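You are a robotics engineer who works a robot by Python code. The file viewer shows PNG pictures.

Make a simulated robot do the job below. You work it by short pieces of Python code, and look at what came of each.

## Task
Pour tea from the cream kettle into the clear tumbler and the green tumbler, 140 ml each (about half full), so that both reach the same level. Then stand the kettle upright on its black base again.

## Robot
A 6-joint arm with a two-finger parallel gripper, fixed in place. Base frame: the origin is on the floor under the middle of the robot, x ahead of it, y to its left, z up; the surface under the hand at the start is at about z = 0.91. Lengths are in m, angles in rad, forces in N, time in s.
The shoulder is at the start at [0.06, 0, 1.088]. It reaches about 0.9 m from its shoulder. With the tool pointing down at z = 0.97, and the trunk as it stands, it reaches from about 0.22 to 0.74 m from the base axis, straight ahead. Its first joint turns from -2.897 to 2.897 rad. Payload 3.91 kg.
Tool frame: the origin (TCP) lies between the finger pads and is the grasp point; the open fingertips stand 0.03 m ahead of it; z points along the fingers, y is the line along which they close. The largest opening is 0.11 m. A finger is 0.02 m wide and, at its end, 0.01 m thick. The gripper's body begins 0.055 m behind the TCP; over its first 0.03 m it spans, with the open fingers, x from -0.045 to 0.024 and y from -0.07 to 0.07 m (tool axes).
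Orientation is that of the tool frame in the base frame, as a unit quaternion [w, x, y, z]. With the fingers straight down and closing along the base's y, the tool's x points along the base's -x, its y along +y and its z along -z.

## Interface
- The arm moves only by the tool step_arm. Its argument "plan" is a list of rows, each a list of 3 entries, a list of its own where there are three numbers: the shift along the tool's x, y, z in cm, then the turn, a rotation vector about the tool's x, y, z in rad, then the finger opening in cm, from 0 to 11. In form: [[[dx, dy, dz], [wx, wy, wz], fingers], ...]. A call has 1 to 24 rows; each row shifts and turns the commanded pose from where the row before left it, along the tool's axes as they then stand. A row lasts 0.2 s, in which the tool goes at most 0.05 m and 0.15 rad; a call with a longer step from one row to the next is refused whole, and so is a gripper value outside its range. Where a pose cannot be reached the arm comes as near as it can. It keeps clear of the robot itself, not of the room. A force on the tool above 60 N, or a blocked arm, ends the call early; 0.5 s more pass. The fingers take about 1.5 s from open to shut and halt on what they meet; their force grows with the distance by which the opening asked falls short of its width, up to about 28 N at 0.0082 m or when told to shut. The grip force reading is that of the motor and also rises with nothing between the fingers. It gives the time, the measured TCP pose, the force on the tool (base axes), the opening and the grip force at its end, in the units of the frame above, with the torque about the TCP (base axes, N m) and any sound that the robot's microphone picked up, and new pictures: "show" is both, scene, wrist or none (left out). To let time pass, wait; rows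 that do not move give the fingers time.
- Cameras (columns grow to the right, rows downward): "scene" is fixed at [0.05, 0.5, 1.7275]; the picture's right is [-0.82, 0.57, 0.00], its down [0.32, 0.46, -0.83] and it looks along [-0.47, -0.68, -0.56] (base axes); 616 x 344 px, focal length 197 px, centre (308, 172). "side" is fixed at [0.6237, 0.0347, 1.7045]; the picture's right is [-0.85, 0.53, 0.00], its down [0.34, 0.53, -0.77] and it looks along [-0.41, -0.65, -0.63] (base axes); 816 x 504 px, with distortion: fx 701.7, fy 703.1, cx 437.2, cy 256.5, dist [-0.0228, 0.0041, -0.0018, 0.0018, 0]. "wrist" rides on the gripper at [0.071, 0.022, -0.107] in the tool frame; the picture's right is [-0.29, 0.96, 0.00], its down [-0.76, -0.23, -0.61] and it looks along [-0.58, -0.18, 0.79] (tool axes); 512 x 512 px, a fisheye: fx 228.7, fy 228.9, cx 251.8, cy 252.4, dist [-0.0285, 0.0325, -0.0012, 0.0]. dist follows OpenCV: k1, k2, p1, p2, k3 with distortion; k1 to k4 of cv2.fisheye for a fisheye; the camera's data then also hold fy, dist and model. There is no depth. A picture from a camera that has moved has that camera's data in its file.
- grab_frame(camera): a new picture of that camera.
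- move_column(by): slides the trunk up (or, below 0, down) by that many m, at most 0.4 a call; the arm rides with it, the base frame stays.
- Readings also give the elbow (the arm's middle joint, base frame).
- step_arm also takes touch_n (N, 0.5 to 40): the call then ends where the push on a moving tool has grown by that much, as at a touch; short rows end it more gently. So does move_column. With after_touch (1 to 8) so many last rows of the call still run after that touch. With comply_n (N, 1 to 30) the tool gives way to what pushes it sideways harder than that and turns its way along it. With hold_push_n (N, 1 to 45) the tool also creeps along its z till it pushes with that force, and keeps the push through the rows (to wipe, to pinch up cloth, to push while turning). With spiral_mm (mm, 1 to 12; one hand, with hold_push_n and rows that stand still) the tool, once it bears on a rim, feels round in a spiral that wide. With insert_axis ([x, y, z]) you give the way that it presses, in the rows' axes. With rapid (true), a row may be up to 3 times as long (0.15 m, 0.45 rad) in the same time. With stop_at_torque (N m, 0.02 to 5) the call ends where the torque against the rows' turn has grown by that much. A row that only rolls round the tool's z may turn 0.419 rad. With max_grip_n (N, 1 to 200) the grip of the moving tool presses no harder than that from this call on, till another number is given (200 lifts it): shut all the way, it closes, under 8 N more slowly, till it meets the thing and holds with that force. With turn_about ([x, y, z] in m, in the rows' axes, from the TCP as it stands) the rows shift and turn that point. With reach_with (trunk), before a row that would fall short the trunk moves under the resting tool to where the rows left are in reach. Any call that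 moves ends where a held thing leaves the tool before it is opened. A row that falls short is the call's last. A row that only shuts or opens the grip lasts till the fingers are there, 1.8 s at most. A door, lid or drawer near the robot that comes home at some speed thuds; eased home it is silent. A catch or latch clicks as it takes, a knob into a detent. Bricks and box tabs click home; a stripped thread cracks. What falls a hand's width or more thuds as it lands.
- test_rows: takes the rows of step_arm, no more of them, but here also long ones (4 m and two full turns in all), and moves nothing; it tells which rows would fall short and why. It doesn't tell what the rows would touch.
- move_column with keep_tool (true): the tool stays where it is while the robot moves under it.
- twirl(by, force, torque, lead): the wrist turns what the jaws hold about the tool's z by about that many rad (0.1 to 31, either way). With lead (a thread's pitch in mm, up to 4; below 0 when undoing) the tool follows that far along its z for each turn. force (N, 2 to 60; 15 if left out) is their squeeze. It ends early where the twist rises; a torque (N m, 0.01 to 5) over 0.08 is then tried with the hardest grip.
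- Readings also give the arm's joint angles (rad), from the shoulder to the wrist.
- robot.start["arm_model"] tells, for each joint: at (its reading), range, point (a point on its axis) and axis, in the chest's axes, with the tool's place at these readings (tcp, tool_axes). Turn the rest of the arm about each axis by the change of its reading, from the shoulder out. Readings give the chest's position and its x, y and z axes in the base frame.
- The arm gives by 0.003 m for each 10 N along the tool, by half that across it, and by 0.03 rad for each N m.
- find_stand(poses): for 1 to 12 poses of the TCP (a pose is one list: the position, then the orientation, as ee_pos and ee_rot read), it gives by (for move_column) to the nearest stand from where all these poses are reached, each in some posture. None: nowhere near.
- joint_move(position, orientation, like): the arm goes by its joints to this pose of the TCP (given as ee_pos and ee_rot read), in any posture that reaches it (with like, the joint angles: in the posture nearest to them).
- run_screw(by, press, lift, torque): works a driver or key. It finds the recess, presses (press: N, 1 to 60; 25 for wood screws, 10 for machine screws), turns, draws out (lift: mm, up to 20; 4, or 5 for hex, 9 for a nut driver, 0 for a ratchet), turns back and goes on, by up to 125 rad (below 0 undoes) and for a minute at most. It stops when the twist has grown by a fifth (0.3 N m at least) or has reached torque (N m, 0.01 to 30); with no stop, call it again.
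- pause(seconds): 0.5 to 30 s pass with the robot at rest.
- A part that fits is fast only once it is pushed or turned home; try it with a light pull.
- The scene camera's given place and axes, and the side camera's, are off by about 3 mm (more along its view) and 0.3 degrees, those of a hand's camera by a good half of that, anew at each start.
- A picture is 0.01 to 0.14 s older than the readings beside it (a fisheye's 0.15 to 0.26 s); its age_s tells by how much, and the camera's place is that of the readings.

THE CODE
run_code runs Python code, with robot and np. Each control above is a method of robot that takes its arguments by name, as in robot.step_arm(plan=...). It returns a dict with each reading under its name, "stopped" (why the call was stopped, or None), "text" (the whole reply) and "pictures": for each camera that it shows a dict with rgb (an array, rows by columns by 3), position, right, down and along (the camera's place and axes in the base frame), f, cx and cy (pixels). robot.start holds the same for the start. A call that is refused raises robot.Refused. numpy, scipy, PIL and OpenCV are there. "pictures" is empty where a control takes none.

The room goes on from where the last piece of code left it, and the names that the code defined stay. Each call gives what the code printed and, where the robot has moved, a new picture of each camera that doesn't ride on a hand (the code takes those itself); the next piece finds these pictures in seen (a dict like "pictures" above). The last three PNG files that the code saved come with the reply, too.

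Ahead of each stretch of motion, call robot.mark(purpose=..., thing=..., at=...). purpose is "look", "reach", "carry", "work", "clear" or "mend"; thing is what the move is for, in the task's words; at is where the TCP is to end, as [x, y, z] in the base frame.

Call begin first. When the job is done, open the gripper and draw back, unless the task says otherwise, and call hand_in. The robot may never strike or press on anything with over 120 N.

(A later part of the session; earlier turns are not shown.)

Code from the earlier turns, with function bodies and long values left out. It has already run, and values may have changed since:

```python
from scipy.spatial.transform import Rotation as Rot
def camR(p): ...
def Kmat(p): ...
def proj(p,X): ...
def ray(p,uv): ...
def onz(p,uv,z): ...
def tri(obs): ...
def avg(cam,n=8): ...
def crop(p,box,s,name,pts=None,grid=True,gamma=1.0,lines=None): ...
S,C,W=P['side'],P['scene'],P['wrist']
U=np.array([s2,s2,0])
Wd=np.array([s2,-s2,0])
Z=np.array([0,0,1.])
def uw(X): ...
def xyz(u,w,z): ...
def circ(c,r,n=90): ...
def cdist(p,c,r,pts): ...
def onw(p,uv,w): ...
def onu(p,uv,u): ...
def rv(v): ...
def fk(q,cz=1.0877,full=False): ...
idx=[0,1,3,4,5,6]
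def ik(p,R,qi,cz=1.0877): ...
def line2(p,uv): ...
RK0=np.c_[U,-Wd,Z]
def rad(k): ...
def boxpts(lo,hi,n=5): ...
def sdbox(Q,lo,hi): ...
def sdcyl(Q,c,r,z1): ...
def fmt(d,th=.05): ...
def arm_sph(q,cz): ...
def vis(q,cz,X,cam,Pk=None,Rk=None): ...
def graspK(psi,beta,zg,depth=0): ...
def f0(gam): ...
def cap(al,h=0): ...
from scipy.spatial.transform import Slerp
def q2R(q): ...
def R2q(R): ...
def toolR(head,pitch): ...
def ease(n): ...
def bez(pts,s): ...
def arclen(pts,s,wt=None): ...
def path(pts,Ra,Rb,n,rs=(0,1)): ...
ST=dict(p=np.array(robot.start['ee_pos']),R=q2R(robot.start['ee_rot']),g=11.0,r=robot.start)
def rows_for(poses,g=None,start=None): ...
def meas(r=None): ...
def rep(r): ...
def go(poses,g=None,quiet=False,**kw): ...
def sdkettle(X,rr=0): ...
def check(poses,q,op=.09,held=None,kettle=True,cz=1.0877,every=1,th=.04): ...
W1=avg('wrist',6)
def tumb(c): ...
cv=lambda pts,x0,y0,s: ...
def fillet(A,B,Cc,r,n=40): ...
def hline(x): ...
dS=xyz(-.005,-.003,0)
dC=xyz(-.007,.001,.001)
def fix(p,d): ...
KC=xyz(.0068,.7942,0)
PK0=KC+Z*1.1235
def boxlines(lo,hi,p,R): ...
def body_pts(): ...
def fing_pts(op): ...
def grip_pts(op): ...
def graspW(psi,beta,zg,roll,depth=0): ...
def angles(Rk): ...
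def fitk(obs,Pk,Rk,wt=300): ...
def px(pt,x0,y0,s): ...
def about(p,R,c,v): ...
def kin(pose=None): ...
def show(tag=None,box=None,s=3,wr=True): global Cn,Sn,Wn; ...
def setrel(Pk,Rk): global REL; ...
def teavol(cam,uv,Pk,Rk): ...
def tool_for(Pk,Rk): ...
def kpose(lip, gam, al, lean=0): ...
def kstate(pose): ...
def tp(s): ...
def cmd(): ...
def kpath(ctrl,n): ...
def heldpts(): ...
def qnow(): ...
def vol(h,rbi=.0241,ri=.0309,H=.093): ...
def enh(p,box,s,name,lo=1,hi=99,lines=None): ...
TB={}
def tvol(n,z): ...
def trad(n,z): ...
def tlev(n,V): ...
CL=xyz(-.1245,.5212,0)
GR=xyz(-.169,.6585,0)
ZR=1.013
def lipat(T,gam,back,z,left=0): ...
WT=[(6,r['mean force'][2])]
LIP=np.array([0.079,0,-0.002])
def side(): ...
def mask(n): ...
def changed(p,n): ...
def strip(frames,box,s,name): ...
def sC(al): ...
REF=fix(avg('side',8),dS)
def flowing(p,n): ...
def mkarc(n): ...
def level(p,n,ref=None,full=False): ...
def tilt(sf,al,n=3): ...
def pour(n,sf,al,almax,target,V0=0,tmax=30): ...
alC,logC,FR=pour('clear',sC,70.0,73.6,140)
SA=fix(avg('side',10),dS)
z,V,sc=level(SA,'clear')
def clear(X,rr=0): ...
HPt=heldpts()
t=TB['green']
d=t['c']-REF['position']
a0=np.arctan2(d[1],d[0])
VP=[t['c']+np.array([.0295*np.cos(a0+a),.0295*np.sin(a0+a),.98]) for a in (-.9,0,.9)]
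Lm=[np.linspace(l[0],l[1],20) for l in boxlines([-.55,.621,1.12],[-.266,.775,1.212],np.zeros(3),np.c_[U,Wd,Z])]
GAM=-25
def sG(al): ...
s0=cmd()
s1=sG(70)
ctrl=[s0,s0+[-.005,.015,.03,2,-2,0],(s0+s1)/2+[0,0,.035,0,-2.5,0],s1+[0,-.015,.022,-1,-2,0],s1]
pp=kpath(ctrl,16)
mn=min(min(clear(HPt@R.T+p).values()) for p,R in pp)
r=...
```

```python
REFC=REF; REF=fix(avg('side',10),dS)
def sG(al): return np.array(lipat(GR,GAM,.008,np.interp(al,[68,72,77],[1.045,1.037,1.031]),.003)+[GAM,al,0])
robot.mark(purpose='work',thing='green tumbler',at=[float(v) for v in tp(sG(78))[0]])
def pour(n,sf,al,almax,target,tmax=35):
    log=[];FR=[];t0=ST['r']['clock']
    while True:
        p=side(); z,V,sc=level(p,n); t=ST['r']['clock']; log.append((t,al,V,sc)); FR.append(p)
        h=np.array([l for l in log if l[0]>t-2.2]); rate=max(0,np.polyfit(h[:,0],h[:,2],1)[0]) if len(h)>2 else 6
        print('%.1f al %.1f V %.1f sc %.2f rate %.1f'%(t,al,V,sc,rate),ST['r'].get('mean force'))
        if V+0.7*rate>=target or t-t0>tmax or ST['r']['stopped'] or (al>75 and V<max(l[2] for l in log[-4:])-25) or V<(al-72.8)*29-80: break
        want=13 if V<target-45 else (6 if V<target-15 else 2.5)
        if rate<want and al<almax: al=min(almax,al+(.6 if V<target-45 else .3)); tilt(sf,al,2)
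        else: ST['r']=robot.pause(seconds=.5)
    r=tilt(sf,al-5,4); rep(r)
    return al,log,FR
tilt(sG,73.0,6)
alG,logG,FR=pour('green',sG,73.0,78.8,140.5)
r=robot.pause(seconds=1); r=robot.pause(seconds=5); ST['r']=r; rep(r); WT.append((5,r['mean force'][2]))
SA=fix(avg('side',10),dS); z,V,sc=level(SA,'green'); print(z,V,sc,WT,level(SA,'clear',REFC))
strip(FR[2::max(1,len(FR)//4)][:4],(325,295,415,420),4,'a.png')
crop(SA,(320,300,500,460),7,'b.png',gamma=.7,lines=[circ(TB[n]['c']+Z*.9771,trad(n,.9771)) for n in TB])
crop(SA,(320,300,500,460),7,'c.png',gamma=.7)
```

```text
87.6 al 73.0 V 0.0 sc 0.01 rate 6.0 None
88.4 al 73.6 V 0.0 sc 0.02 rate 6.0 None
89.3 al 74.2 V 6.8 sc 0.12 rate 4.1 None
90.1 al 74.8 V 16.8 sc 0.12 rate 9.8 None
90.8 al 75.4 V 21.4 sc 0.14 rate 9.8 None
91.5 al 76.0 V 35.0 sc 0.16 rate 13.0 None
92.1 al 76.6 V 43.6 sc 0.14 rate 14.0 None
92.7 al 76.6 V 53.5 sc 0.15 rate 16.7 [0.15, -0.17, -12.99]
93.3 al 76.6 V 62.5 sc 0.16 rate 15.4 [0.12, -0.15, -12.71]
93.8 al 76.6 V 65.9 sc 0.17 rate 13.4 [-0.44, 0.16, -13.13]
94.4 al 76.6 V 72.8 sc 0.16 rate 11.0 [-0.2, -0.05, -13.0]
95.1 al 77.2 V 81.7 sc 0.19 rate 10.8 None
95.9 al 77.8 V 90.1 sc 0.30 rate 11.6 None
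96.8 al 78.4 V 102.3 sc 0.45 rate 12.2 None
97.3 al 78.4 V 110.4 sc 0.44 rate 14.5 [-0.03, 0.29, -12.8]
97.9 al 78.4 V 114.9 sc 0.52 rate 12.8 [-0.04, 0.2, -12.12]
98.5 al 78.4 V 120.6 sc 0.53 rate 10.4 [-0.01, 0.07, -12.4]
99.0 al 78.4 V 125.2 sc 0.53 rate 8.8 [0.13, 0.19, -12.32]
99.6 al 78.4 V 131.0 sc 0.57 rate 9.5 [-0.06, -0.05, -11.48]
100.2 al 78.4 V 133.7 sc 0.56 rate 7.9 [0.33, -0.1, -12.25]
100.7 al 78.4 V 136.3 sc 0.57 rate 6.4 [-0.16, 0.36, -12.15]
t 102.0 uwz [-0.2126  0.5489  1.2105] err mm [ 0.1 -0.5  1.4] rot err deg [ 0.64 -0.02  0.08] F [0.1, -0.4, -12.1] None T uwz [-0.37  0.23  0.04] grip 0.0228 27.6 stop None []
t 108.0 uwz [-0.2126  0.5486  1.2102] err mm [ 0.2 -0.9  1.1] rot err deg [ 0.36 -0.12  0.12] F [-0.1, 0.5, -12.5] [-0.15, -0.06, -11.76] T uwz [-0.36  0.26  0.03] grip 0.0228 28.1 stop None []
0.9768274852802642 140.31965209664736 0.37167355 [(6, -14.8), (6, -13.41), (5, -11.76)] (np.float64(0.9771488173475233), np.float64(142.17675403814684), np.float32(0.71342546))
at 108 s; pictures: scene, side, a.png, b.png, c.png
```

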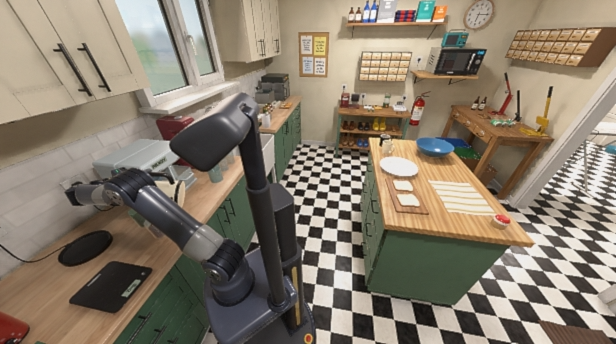

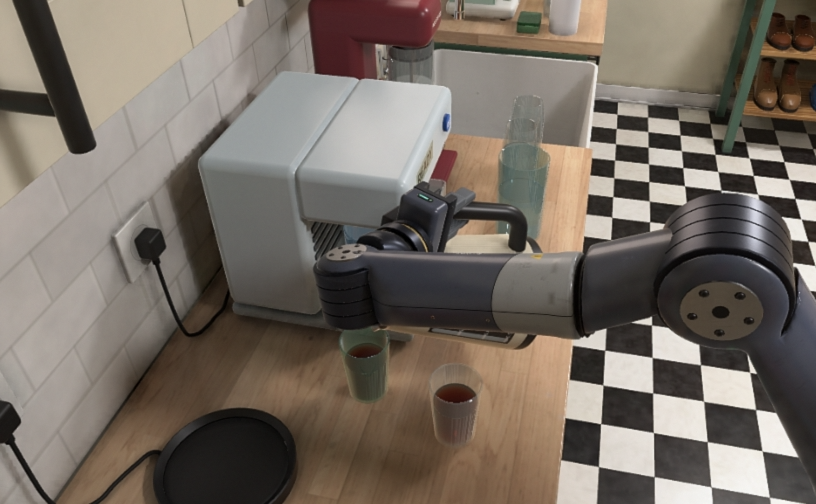

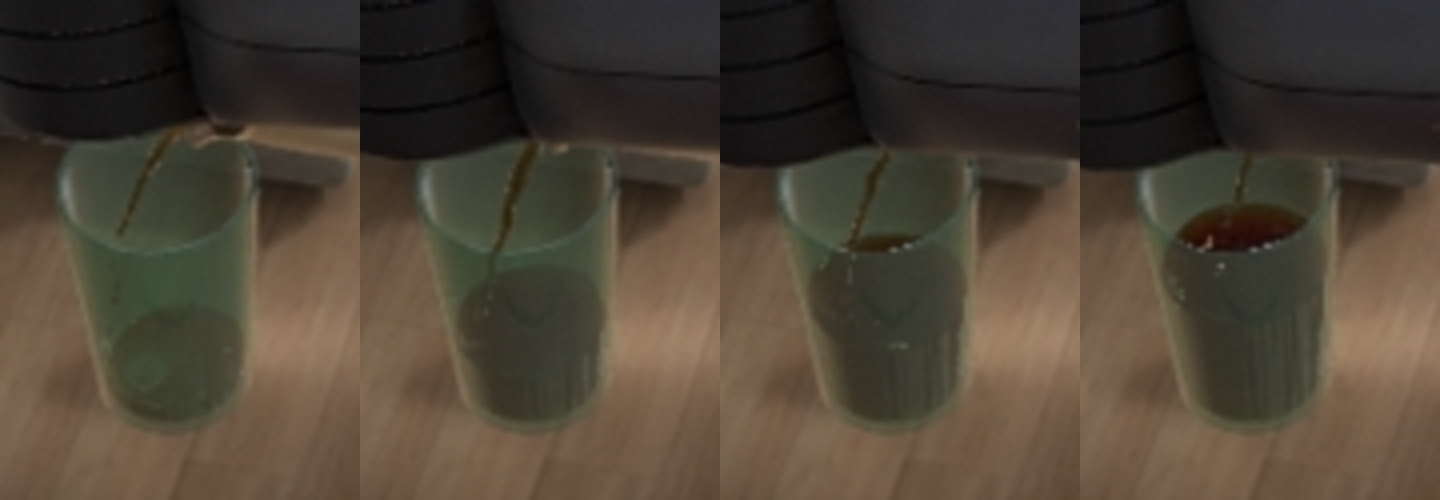

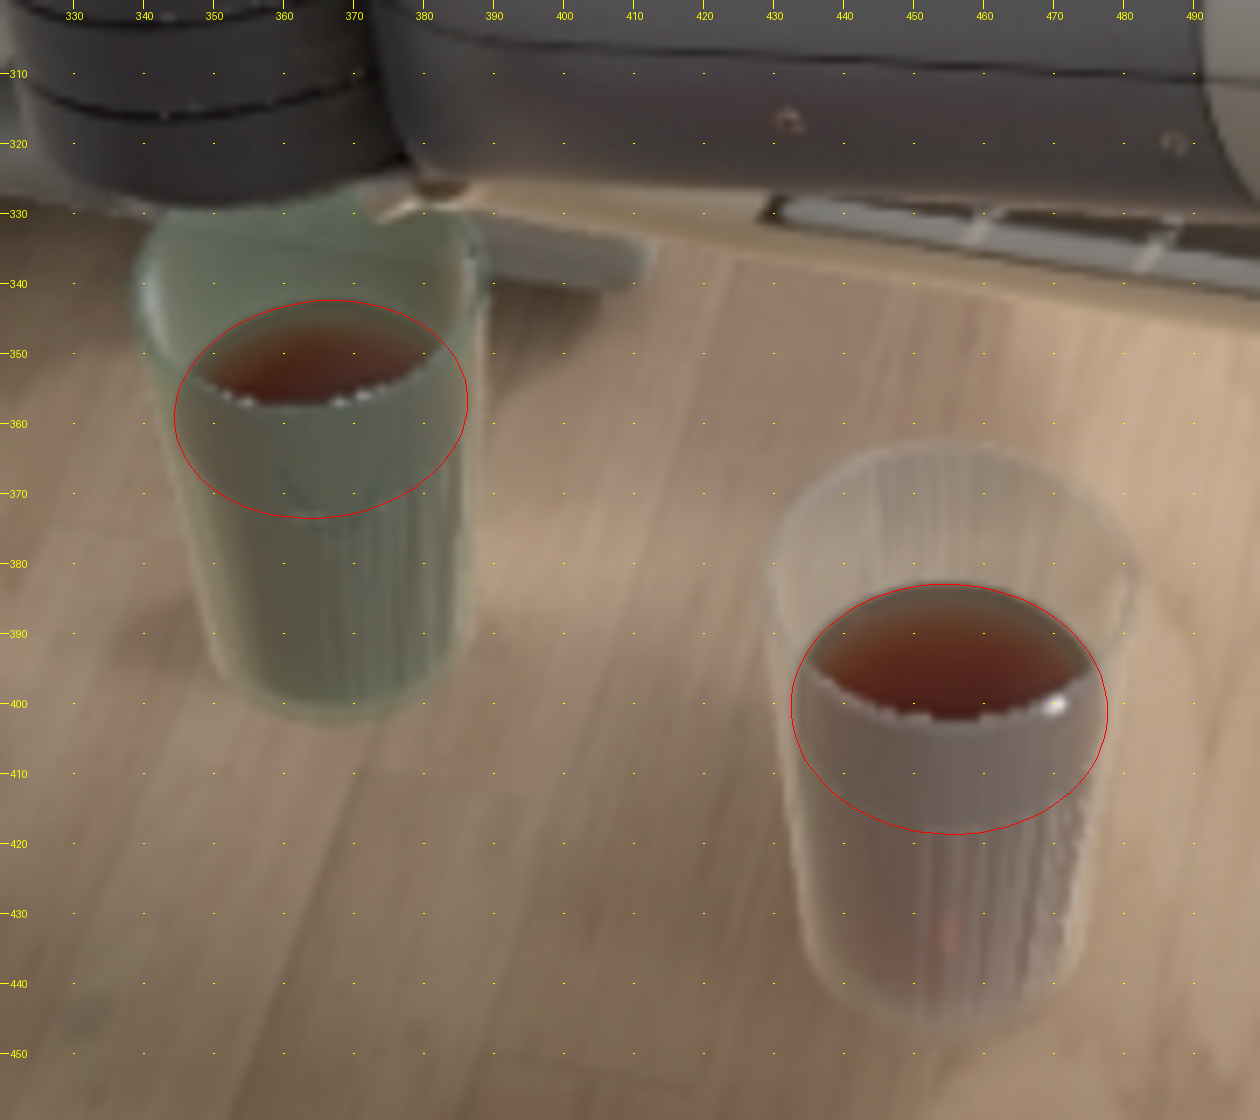

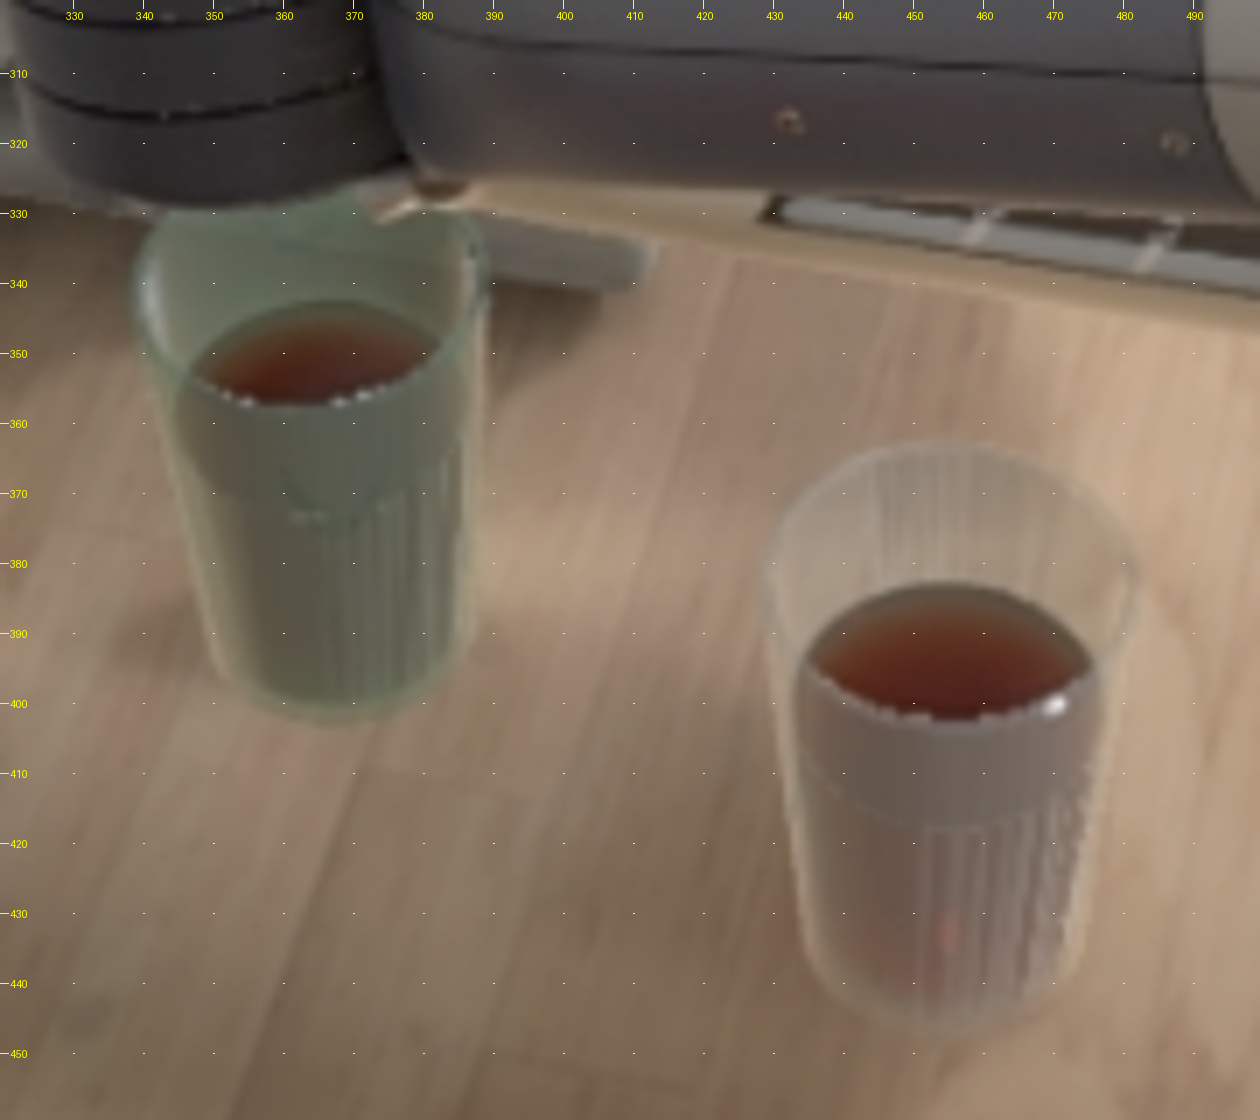

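```python
PV=np.array([.075,0,-.195]); PVW=PK0+RK0@PV
def sB(al,dz=0,du=0,gam=-90):
    R=kpose(np.zeros(3),gam,al,0)[1]; a=PVW+xyz(du,0,dz)-R@PV; return np.r_[uw(a+R@LIP),gam,al,0]
s0=cmd(); s1=sB(27,.022,-.002); print(s0,s1)
ctrl=[s0,s0+[.004,0,.06,1,-5,0],[-.11,.675,1.18,-32,55,0],[.02,.735,1.22,-60,42,0],[s1[0]-.01,s1[1]-.005,1.21,-87,31,0],s1+[0,0,.04,0,1,0],s1]
pp=kpath(ctrl,24)
check(pp,qnow(),.023,HPt,kettle=False,th=.06)
```

```text
[ -0.1697   0.65     1.0353 -25.      73.4     -0.    ] [  0.171    0.7942   1.1206 -90.      27.       0.    ]
0 [-0.213  0.549  1.211] [ 0.9   0.84  0.96 -1.34  1.72  0.4 ] dq 0.01 e 0.0000  | held mach:13 cl:21 gr:24
1 [-0.213  0.547  1.218] [ 0.9   0.83  0.95 -1.34  1.72  0.4 ] dq 0.01 e 0.0000  | held mach:12 cl:25 gr:32
2 [-0.212  0.544  1.228] [ 0.9   0.81  0.95 -1.33  1.72  0.39] dq 0.02 e 0.0000  | held mach:12 cl:30 gr:45
3 [-0.211  0.541  1.241] [ 0.9   0.78  0.95 -1.32  1.72  0.38] dq 0.03 e 0.0000  | held mach:14 cl:37 gr:59
4 [-0.209  0.539  1.255] [ 0.89  0.75  0.94 -1.3   1.71  0.38] dq 0.03 e 0.0000  | held mach:18 cl:43
5 [-0.205  0.538  1.269] [ 0.89  0.71  0.94 -1.27  1.69  0.37] dq 0.04 e 0.0000  | held mach:22 cl:47
6 [-0.2    0.539  1.283] [ 0.88  0.67  0.94 -1.25  1.65  0.37] dq 0.04 e 0.0000  | held mach:26 cl:47
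7 [-0.193  0.543  1.294] [ 0.87  0.64  0.94 -1.21  1.61  0.37] dq 0.05 e 0.0000  | held mach:28 cl:47
8 [-0.185  0.552  1.302] [ 0.86  0.61  0.94 -1.18  1.55  0.36] dq 0.06 e 0.0000  | held mach:27 cl:50
9 [-0.176  0.566  1.307] [ 0.85  0.59  0.94 -1.13  1.48  0.35] dq 0.07 e 0.0000  | held mach:21 cl:56
10 [-0.166  0.585  1.309] [ 0.84  0.58  0.93 -1.09  1.4   0.33] dq 0.08 e 0.0000  | held mach:16 gr:57
11 [-0.153  0.607  1.309] [ 0.83  0.58  0.91 -1.04  1.31  0.3 ] dq 0.09 e 0.0000  | held mach:31 gr:57
12 [-0.139  0.632  1.305] [ 0.82  0.6   0.88 -0.98  1.22  0.26] dq 0.08 e 0.0000  | held mach:52
13 [-0.123  0.658  1.3  ] [ 0.81  0.62  0.85 -0.91  1.15  0.21] dq 0.08 e 0.0000  | held 
14 [-0.106  0.685  1.292] [ 0.81  0.66  0.8  -0.84  1.08  0.15] dq 0.07 e 0.0000  | held 
15 [-0.087  0.712  1.283] [ 0.8   0.7   0.75 -0.76  1.02  0.09] dq 0.08 e 0.0000  | held 
16 [-0.068  0.737  1.27 ] [ 0.79  0.75  0.7  -0.67  0.97  0.02] dq 0.08 e 0.0000  | held 
17 [-0.051  0.76   1.253] [ 0.79  0.8   0.65 -0.6   0.92 -0.04] dq 0.08 e 0.0000  | held 
18 [-0.038  0.777  1.231] [ 0.79  0.85  0.63 -0.53  0.87 -0.07] dq 0.06 e 0.0000  | held 
19 [-0.032  0.786  1.207] [ 0.79  0.88  0.65 -0.51  0.81 -0.07] dq 0.05 e 0.0000  | held base:54
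20 [-0.031  0.79   1.188] [ 0.79  0.89  0.68 -0.51  0.77 -0.06] dq 0.05 e 0.0000  | held base:36
21 [-0.03   0.791  1.173] [ 0.79  0.9   0.71 -0.51  0.73 -0.04] dq 0.03 e 0.0000  | held top:47 base:22
22 [-0.03   0.791  1.164] [ 0.79  0.9   0.72 -0.52  0.71 -0.03] dq 0.02 e 0.0000  | held top:38 base:13
23 [-0.03   0.791  1.161] [ 0.79  0.9   0.73 -0.52  0.71 -0.02] dq 0.01 e 0.0000  | held top:36 base:11
at 108 s; pictures: none, as the robot has not moved
```

```python
ctrl=[s0,s0+[.012,0,.06,1,-4,0],[-.09,.675,1.175,-28,56,0],[.04,.73,1.215,-56,43,0],[s1[0]-.005,s1[1]-.005,1.20,-87,31,0],s1+[0,0,.04,0,1,0],s1]
pp=kpath(ctrl,24)
cl_=[min(clear(HPt@R.T+p).items(),key=lambda kv:kv[1]) for p,R in pp]; print([(k,round(v*1000)) for k,v in cl_])
if min(v for k,v in cl_)>.0105:
    robot.mark(purpose='carry',thing='cream kettle',at=[float(v) for v in tp(sB(0))[0]])
    r=go(pp+[],0); print(kstate(meas()))
    r=robot.pause(seconds=1); ST['r']=r; rep(r)
    show(s=4,box=(60,260,420,504))
```

```text
[('mach', 13), ('mach', 13), ('mach', 15), ('mach', 19), ('mach', 24), ('mach', 31), ('cl', 39), ('cl', 39), ('cl', 44), ('mach', 49), ('mach', 45), ('mach', 52), ('gr', 63), ('gr', 81), ('gr', 101), ('base', 112), ('base', 103), ('base', 91), ('base', 73), ('base', 53), ('base', 35), ('base', 22), ('base', 13), ('base', 11)]
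t 113.4 uwz [-0.0302  0.7888  1.1601] err mm [ 0.1 -2.  -1.2] rot err deg [ 0.65 -0.7   0.18] F [0.6, 1.0, -12.2] None T uwz [ 0.11 -0.66 -0.01] grip 0.0228 28.5 stop None []
[  0.1706   0.7911   1.1169 -90.1762  27.7025   0.6484]
t 114.4 uwz [-0.0299  0.7885  1.1603] err mm [ 0.4 -2.3 -1. ] rot err deg [ 0.28 -0.32  0.15] F [-0.5, -0.4, -11.8] [-0.15, -0.04, -11.73] T uwz [ 0.09 -0.76  0.  ] grip 0.0228 28.2 stop None []
{'gam': np.float64(-90.1), 'tilt': np.float64(27.3), 'lean': np.float64(0.3)} lip [0.1711 0.7912 1.1185]
box (60, 260, 420, 504) 4
cbox (0, 192, 127, 283) 8
at 114 s; pictures: scene, side, b.png, c.png, a.png
```

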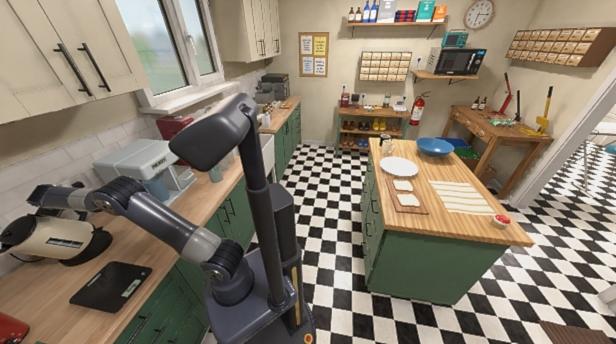

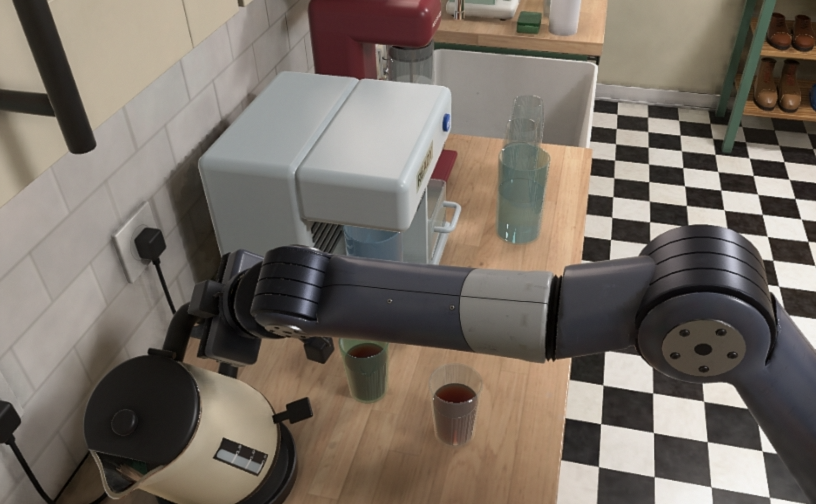

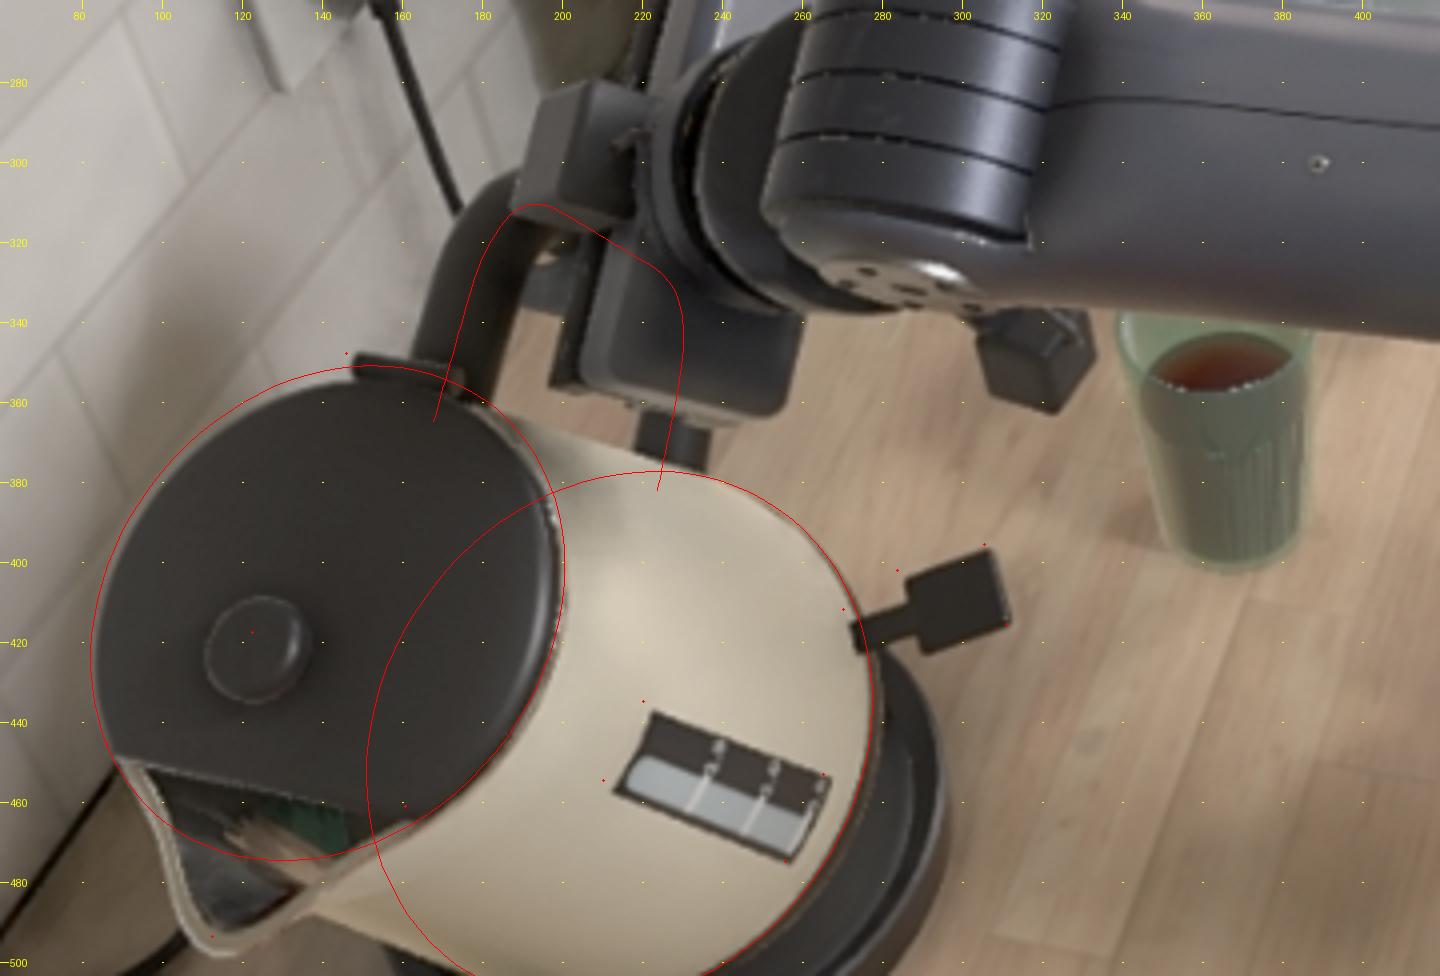

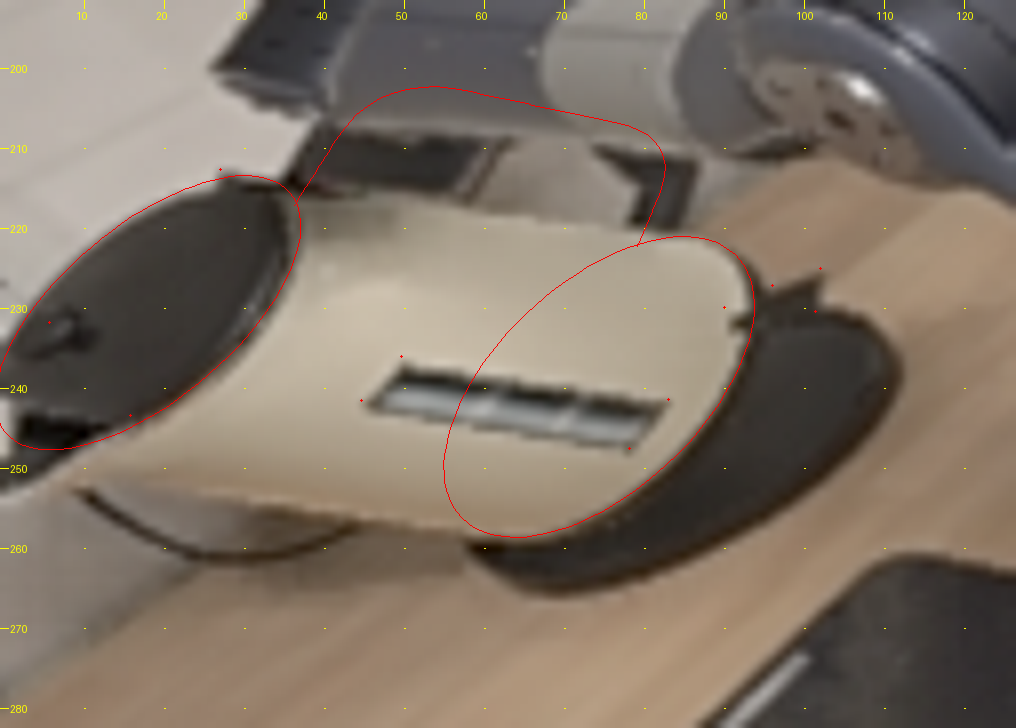

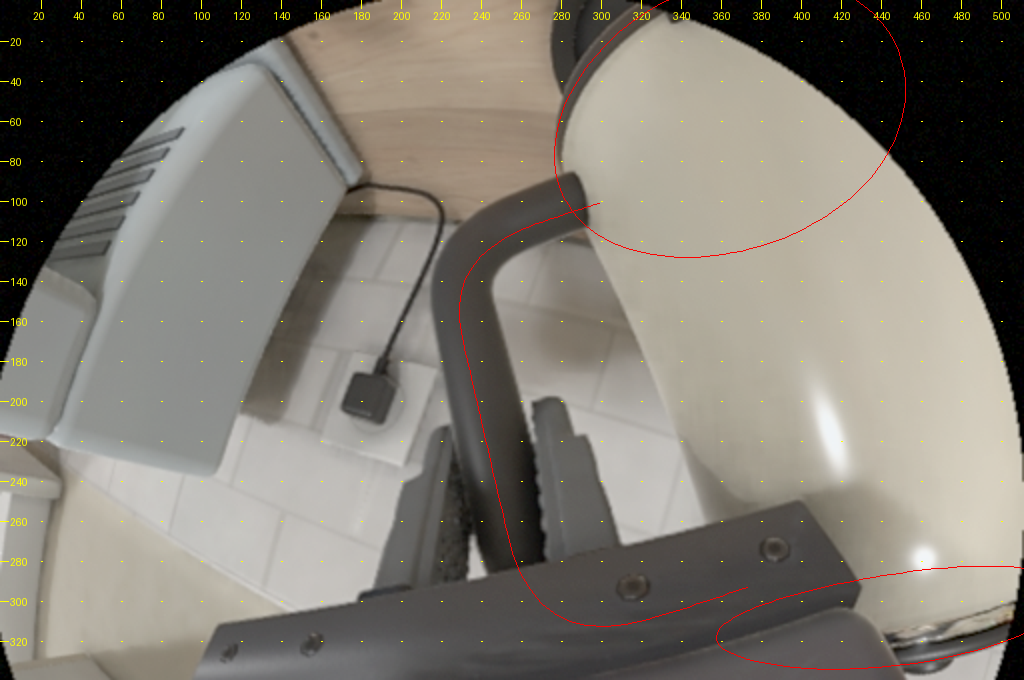

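```python
o=[(Sn,k,px(v,60,260,4)) for k,v in dict(spout=(218,953),knob=(256,649),wTL=(610,792),wTR=(652,708),wBL=(792,865),wBR=(834,778),lvO=(992,547),lvI=(903,581),lvO2=(1013,624),hL=(353,363)).items()]
o+=[(Cn,k,px(v,0,192,8)) for k,v in dict(wTL=(361,408),wTR=(400,364),wBL=(630,452),wBR=(668,402)).items()]
Pk,Rk=fitk(o,*kin()); setrel(Pk,Rk); print(uw(Pk+Rk@PV),uw(PVW),kstate(meas()),cmd())
```

```text
res [ 0.4 -0.3  0.4 -0.5  0.2 -0.3 -0.4  1.   0.4  0.5 -0.8  0.3 -0.2  0.1  0.2 -1.8  0.5  0.9 -0.7  0.2 -0.1 -0.2 -0.  -0.3  0.1 -0.1  0.1 -0.1 -0.1
  0.  -0.   0.   0. ]
kettle [0.1051 0.7881 1.1568] {'gam': np.float64(-90.2), 'tilt': np.float64(28.0), 'lean': np.float64(0.2)} tcp in kettle [-0.1209  0.0001 -0.0602] lip [0.174  0.7877 1.118 ] rel rot [-4.5  0.9  0.5]
[0.0799 0.7875 0.9494] [0.0818 0.7942 0.9285] [  0.174    0.7877   1.118  -90.201   27.9558   0.1714] [  0.1738   0.7907   1.1201 -90.0513  27.6401  -0.106 ]
at 114 s; pictures: none, as the robot has not moved
```

```python
s0=cmd(); off=np.array([0,.001,0,0,0,0])
ctrl=[s0,sB(25,.006,-.002)+off,sB(22,.0005,-.002)+off,sB(17,.0005,-.002)+off,sB(11,.0005,-.001)+off,sB(5,0,0)+off]
pp=kpath(ctrl,14)
print([uw(kin(x)[0]+kin(x)[1]@PV).round(4).tolist() for x in pp[::2]])
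r=go(pp+[pp[-1]]*2,0); print(kstate(meas()))
show(s=4,box=(60,260,420,504))
```

```text
[[0.0806, 0.7915, 0.9496], [0.0801, 0.7937, 0.9399], [0.0797, 0.7952, 0.9301], [0.0799, 0.7952, 0.9287], [0.0806, 0.7952, 0.9285], [0.0813, 0.7952, 0.9284], [0.0817, 0.7952, 0.9285]]
t 117.7 uwz [-0.1015  0.7942  1.0802] err mm [ 0.1 -0.9  0.3] rot err deg [0.18 0.52 0.06] F [0.5, 1.4, -5.1] [0.71, 1.02, -5.18] T uwz [0.08 0.21 0.08] grip 0.0231 27.8 stop None []
[  0.1023   0.7942   1.1226 -90.0593   4.475    0.1779]
{'gam': np.float64(-90.1), 'tilt': np.float64(4.5), 'lean': np.float64(0.2)} lip [0.1023 0.7942 1.1226]
box (60, 260, 420, 504) 4
cbox (4, 191, 140, 285) 8
at 118 s; pictures: scene, side, b.png, c.png, a.png
```

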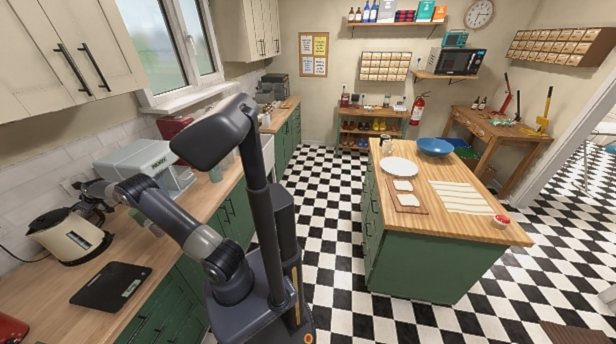

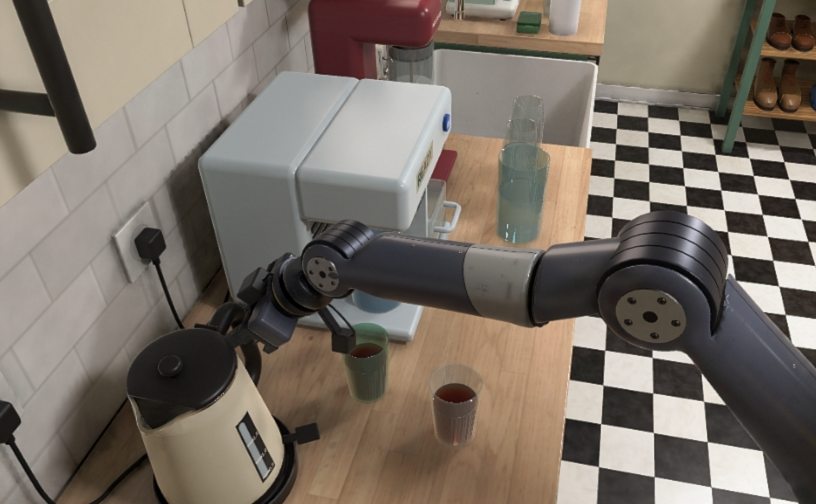

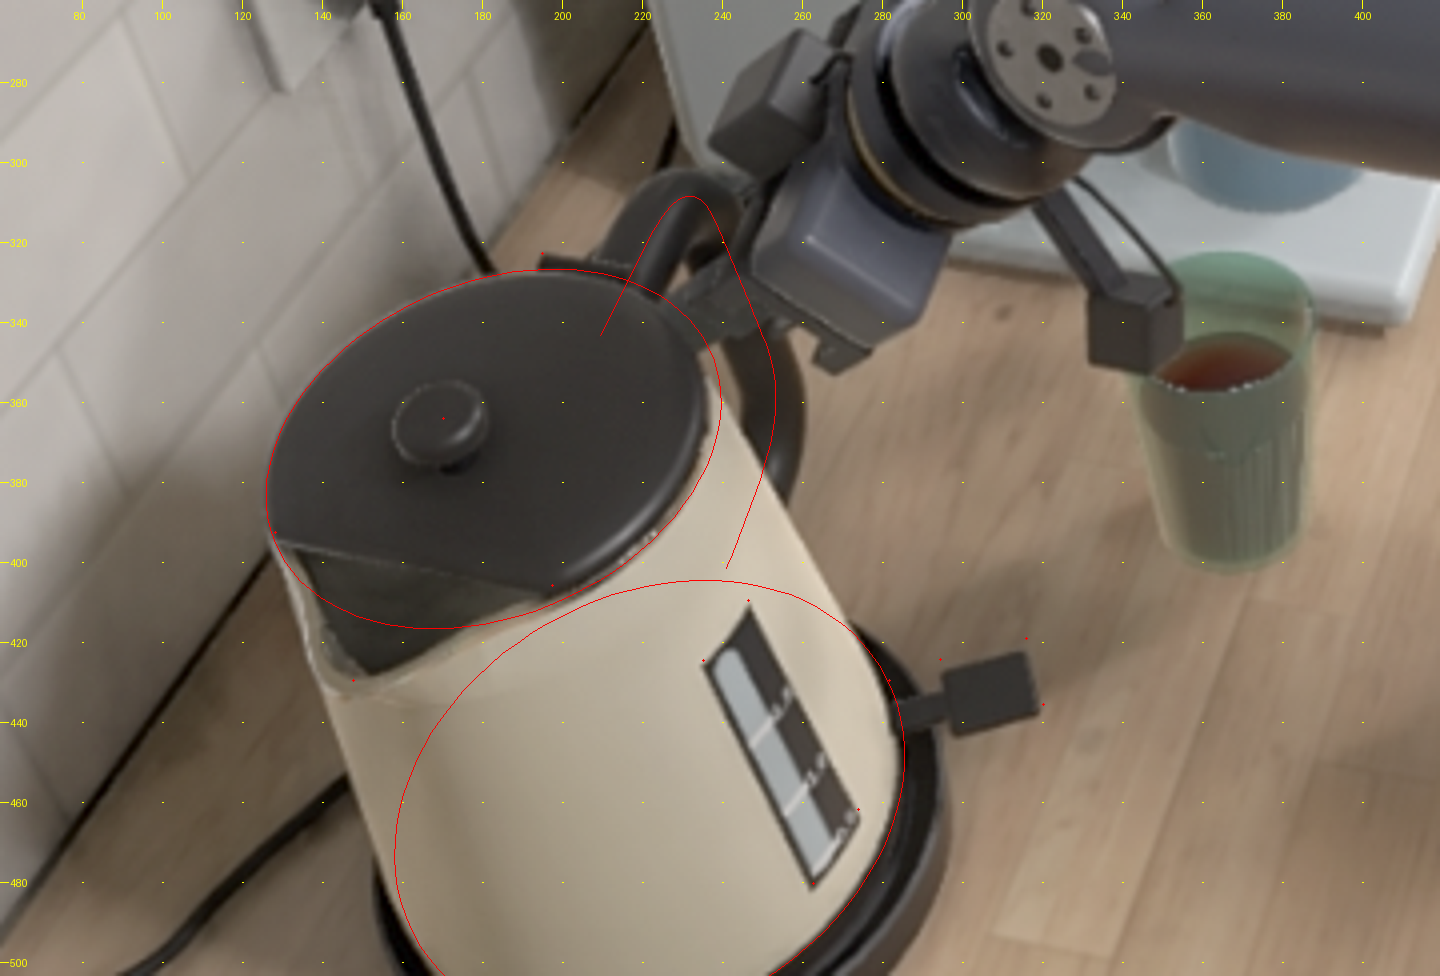

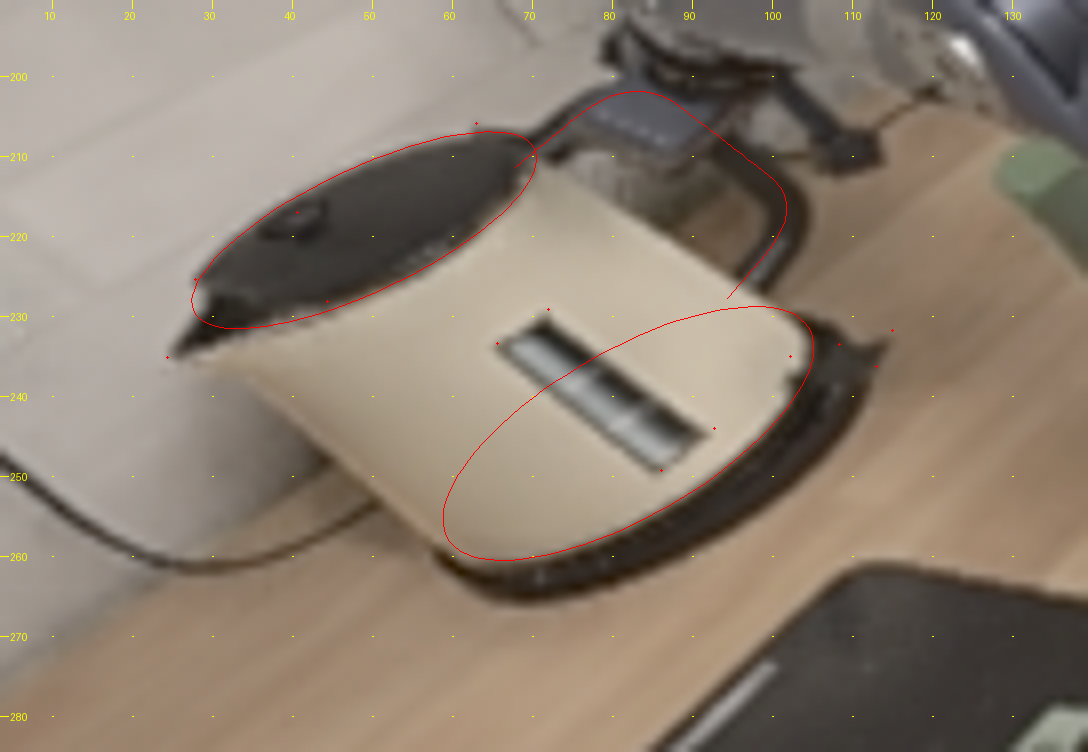

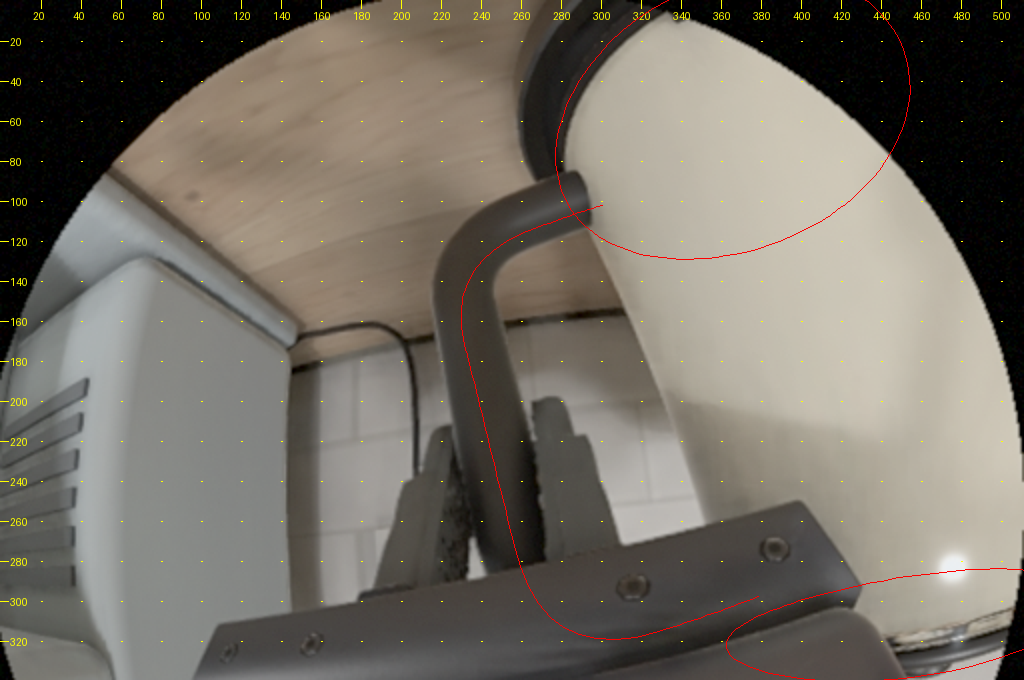

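```python
pp=kpath([cmd(),sB(0,-.0005,-.0012)+off],6)
r=go(pp+[pp[-1]]*2,0); print(kstate(meas()))
Sn=fix(avg('side',6),dS)
strip([S,Sn],(120,280,340,504),3,'a.png')
```

```text
t 119.4 uwz [-0.1144  0.7938  1.0665] err mm [ 0.9 -1.3  3.7] rot err deg [-0.05 -0.46 -0.08] F [2.7, 1.7, 1.0] [2.64, 1.41, 0.74] T uwz [ 0.08 -0.16 -0.07] grip 0.0231 28.0 stop None []
[  0.086    0.7941   1.1231 -89.9193   0.4649  -0.0497]
at 119 s; pictures: scene, side, a.png
```

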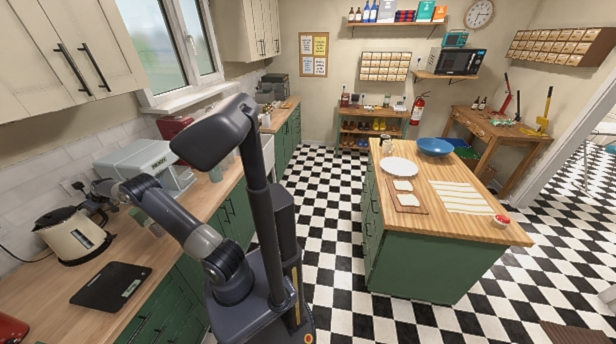

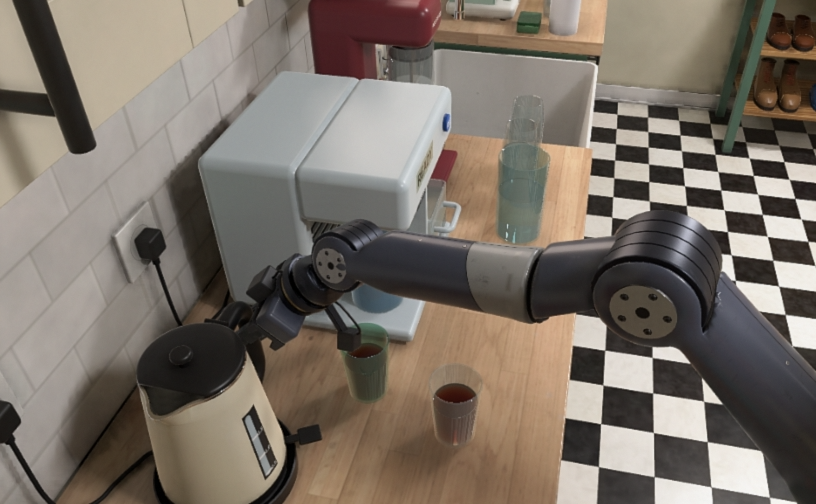

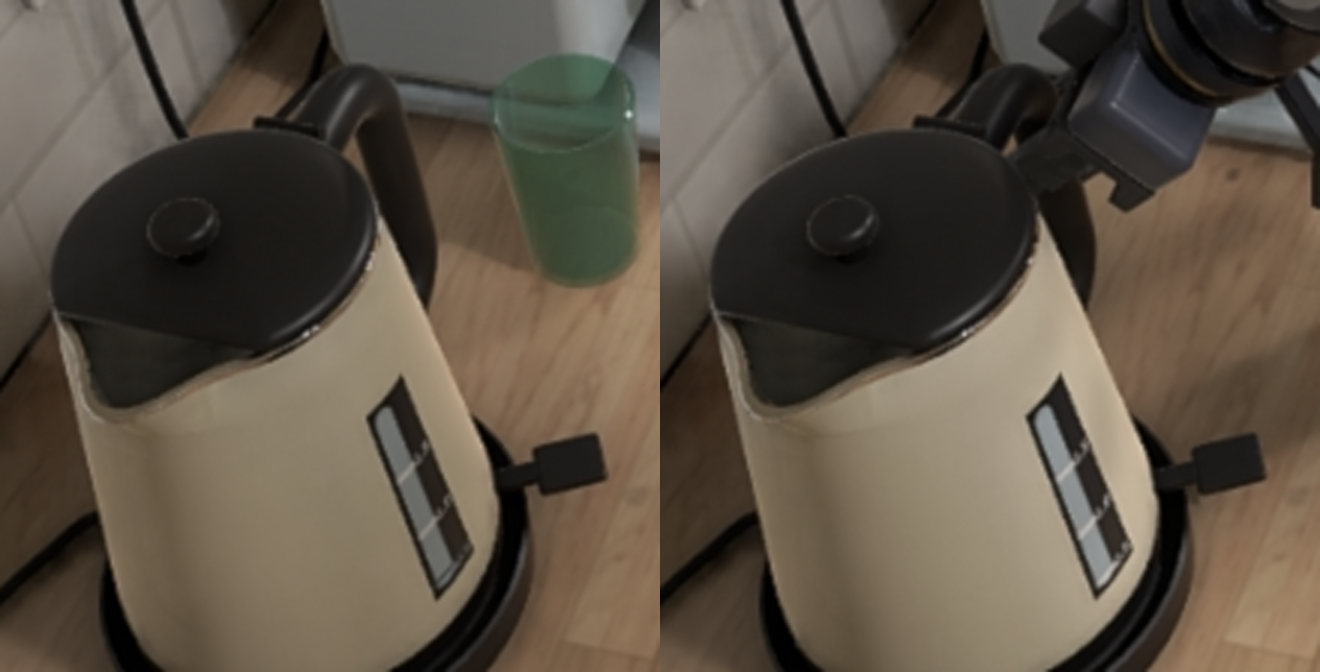

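```python
Rn=ST['R']; pn=ST['p']; PE=xyz(-.10,.52,1.22); RE=toolR(10,75)
o1=pn-0.075*Rn[:,2]
pp=[(pn-d*Rn[:,2],Rn) for d in (.005,.018,.038,.062)]
s=np.sin(np.arange(1,12)/11*np.pi/2); X=arclen([pp[-1][0],pn-.13*Rn[:,2],xyz(-.105,.62,1.215),PE],s); sl=Slerp([0,1],Rot.from_matrix([Rn,RE]))
pp+=[(x,sl(min(1,t)).as_matrix()) for x,t in zip(X,s)]
gs=[4.4]*5+[7,9]+[11]*8
q=qnow()
for x,g_ in zip(pp,gs): q=check([x],q,g_/100)
ok=all(min(sdkettle(grip_pts(g_/100)@R.T+p).values())>(0.001 if i<2 else .005) for i,((p,R),g_) in enumerate(zip(pp,gs))); print(ok)
if ok:
    robot.mark(purpose='clear',thing='cream kettle',at=[float(v) for v in PE])
    r=go([(pn,Rn)],4.4)
    r=go(pp,gs)
    r=robot.pause(seconds=3); ST['r']=r; rep(r)
    SF=fix(avg('side',12),dS); WF=avg('wrist',10); CF=fix(avg('scene',8),dC)
    crop(SF,(100,130,620,504),3,'a.png',gamma=.8,grid=False); crop(WF,(0,0,512,340),3,'b.png',gamma=.8)
```

```text
0 [-0.115  0.792  1.066] [ 1.04  1.03  0.73  0.3   0.62 -0.49] dq 0.01 e 0.0000 kbody:9 khandle:9 | held 
0 [-0.115  0.782  1.075] [ 1.04  0.99  0.77  0.31  0.61 -0.5 ] dq 0.05 e 0.0000 kbody:14 khandle:9 | held 
0 [-0.115  0.768  1.089] [ 1.05  0.94  0.84  0.32  0.61 -0.51] dq 0.06 e 0.0000 kbody:19 khandle:9 | held 
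0 [-0.115  0.751  1.106] [ 1.06  0.87  0.9   0.33  0.61 -0.53] dq 0.07 e 0.0000 kbody:22 khandle:10 | held 
0 [-0.114  0.723  1.131] [ 1.06  0.79  0.93  0.24  0.72 -0.42] dq 0.11 e 0.0000 kbody:33 khandle:32 | held 
0 [-0.112  0.694  1.153] [ 1.06  0.72  0.96  0.18  0.83 -0.34] dq 0.11 e 0.0000  | held 
0 [-0.11   0.665  1.173] [ 1.06  0.65  0.98  0.14  0.94 -0.28] dq 0.11 e 0.0000  | held 
0 [-0.108  0.636  1.189] [ 1.06  0.59  1.01  0.11  1.04 -0.24] dq 0.10 e 0.0000  | held 
0 [-0.106  0.608  1.201] [ 1.07  0.54  1.03  0.08  1.13 -0.2 ] dq 0.09 e 0.0000  | held 
0 [-0.104  0.583  1.209] [ 1.07  0.49  1.06  0.07  1.2  -0.18] dq 0.07 e 0.0000  | held 
0 [-0.102  0.561  1.215] [ 1.08  0.45  1.09  0.05  1.25 -0.16] dq 0.06 e 0.0000  | held 
0 [-0.101  0.544  1.218] [ 1.08  0.42  1.11  0.04  1.3  -0.15] dq 0.04 e 0.0000  | held 
0 [-0.101  0.531  1.219] [ 1.09  0.4   1.13  0.04  1.32 -0.14] dq 0.03 e 0.0000  | held 
0 [-0.1    0.523  1.22 ] [ 1.09  0.39  1.15  0.04  1.34 -0.13] dq 0.02 e 0.0000  | held 
0 [-0.1   0.52  1.22] [ 1.09  0.39  1.15  0.03  1.35 -0.13] dq 0.01 e 0.0000  | held 
True
t 121.8 uwz [-0.1154  0.7941  1.0647] err mm [-0.1 -1.1  1.9] rot err deg [ 0.14 -0.04 -0.02] F [0.2, 0.3, 0.1] [0.04, 0.09, -0.54] T uwz [-0.03 -0.   -0.01] grip 0.0438 0.0 stop None []
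t 125.7 uwz [-0.0992  0.5189  1.2204] err mm [ 0.8 -1.1  0.4] rot err deg [ 0.21 -0.05  0.1 ] F [0.0, 0.9, 0.7] None T uwz [ 0.01 -0.03  0.  ] grip 0.1096 0.1 stop None []
t 128.7 uwz [-0.0992  0.5188  1.2204] err mm [ 0.8 -1.2  0.4] rot err deg [ 0.21 -0.05  0.1 ] F [0.2, -0.9, -0.3] [-0.12, -0.02, -0.22] T uwz [-0.01 -0.01  0.  ] grip 0.1096 0.1 stop None []
at 129 s; pictures: scene, side, a.png, b.png
```

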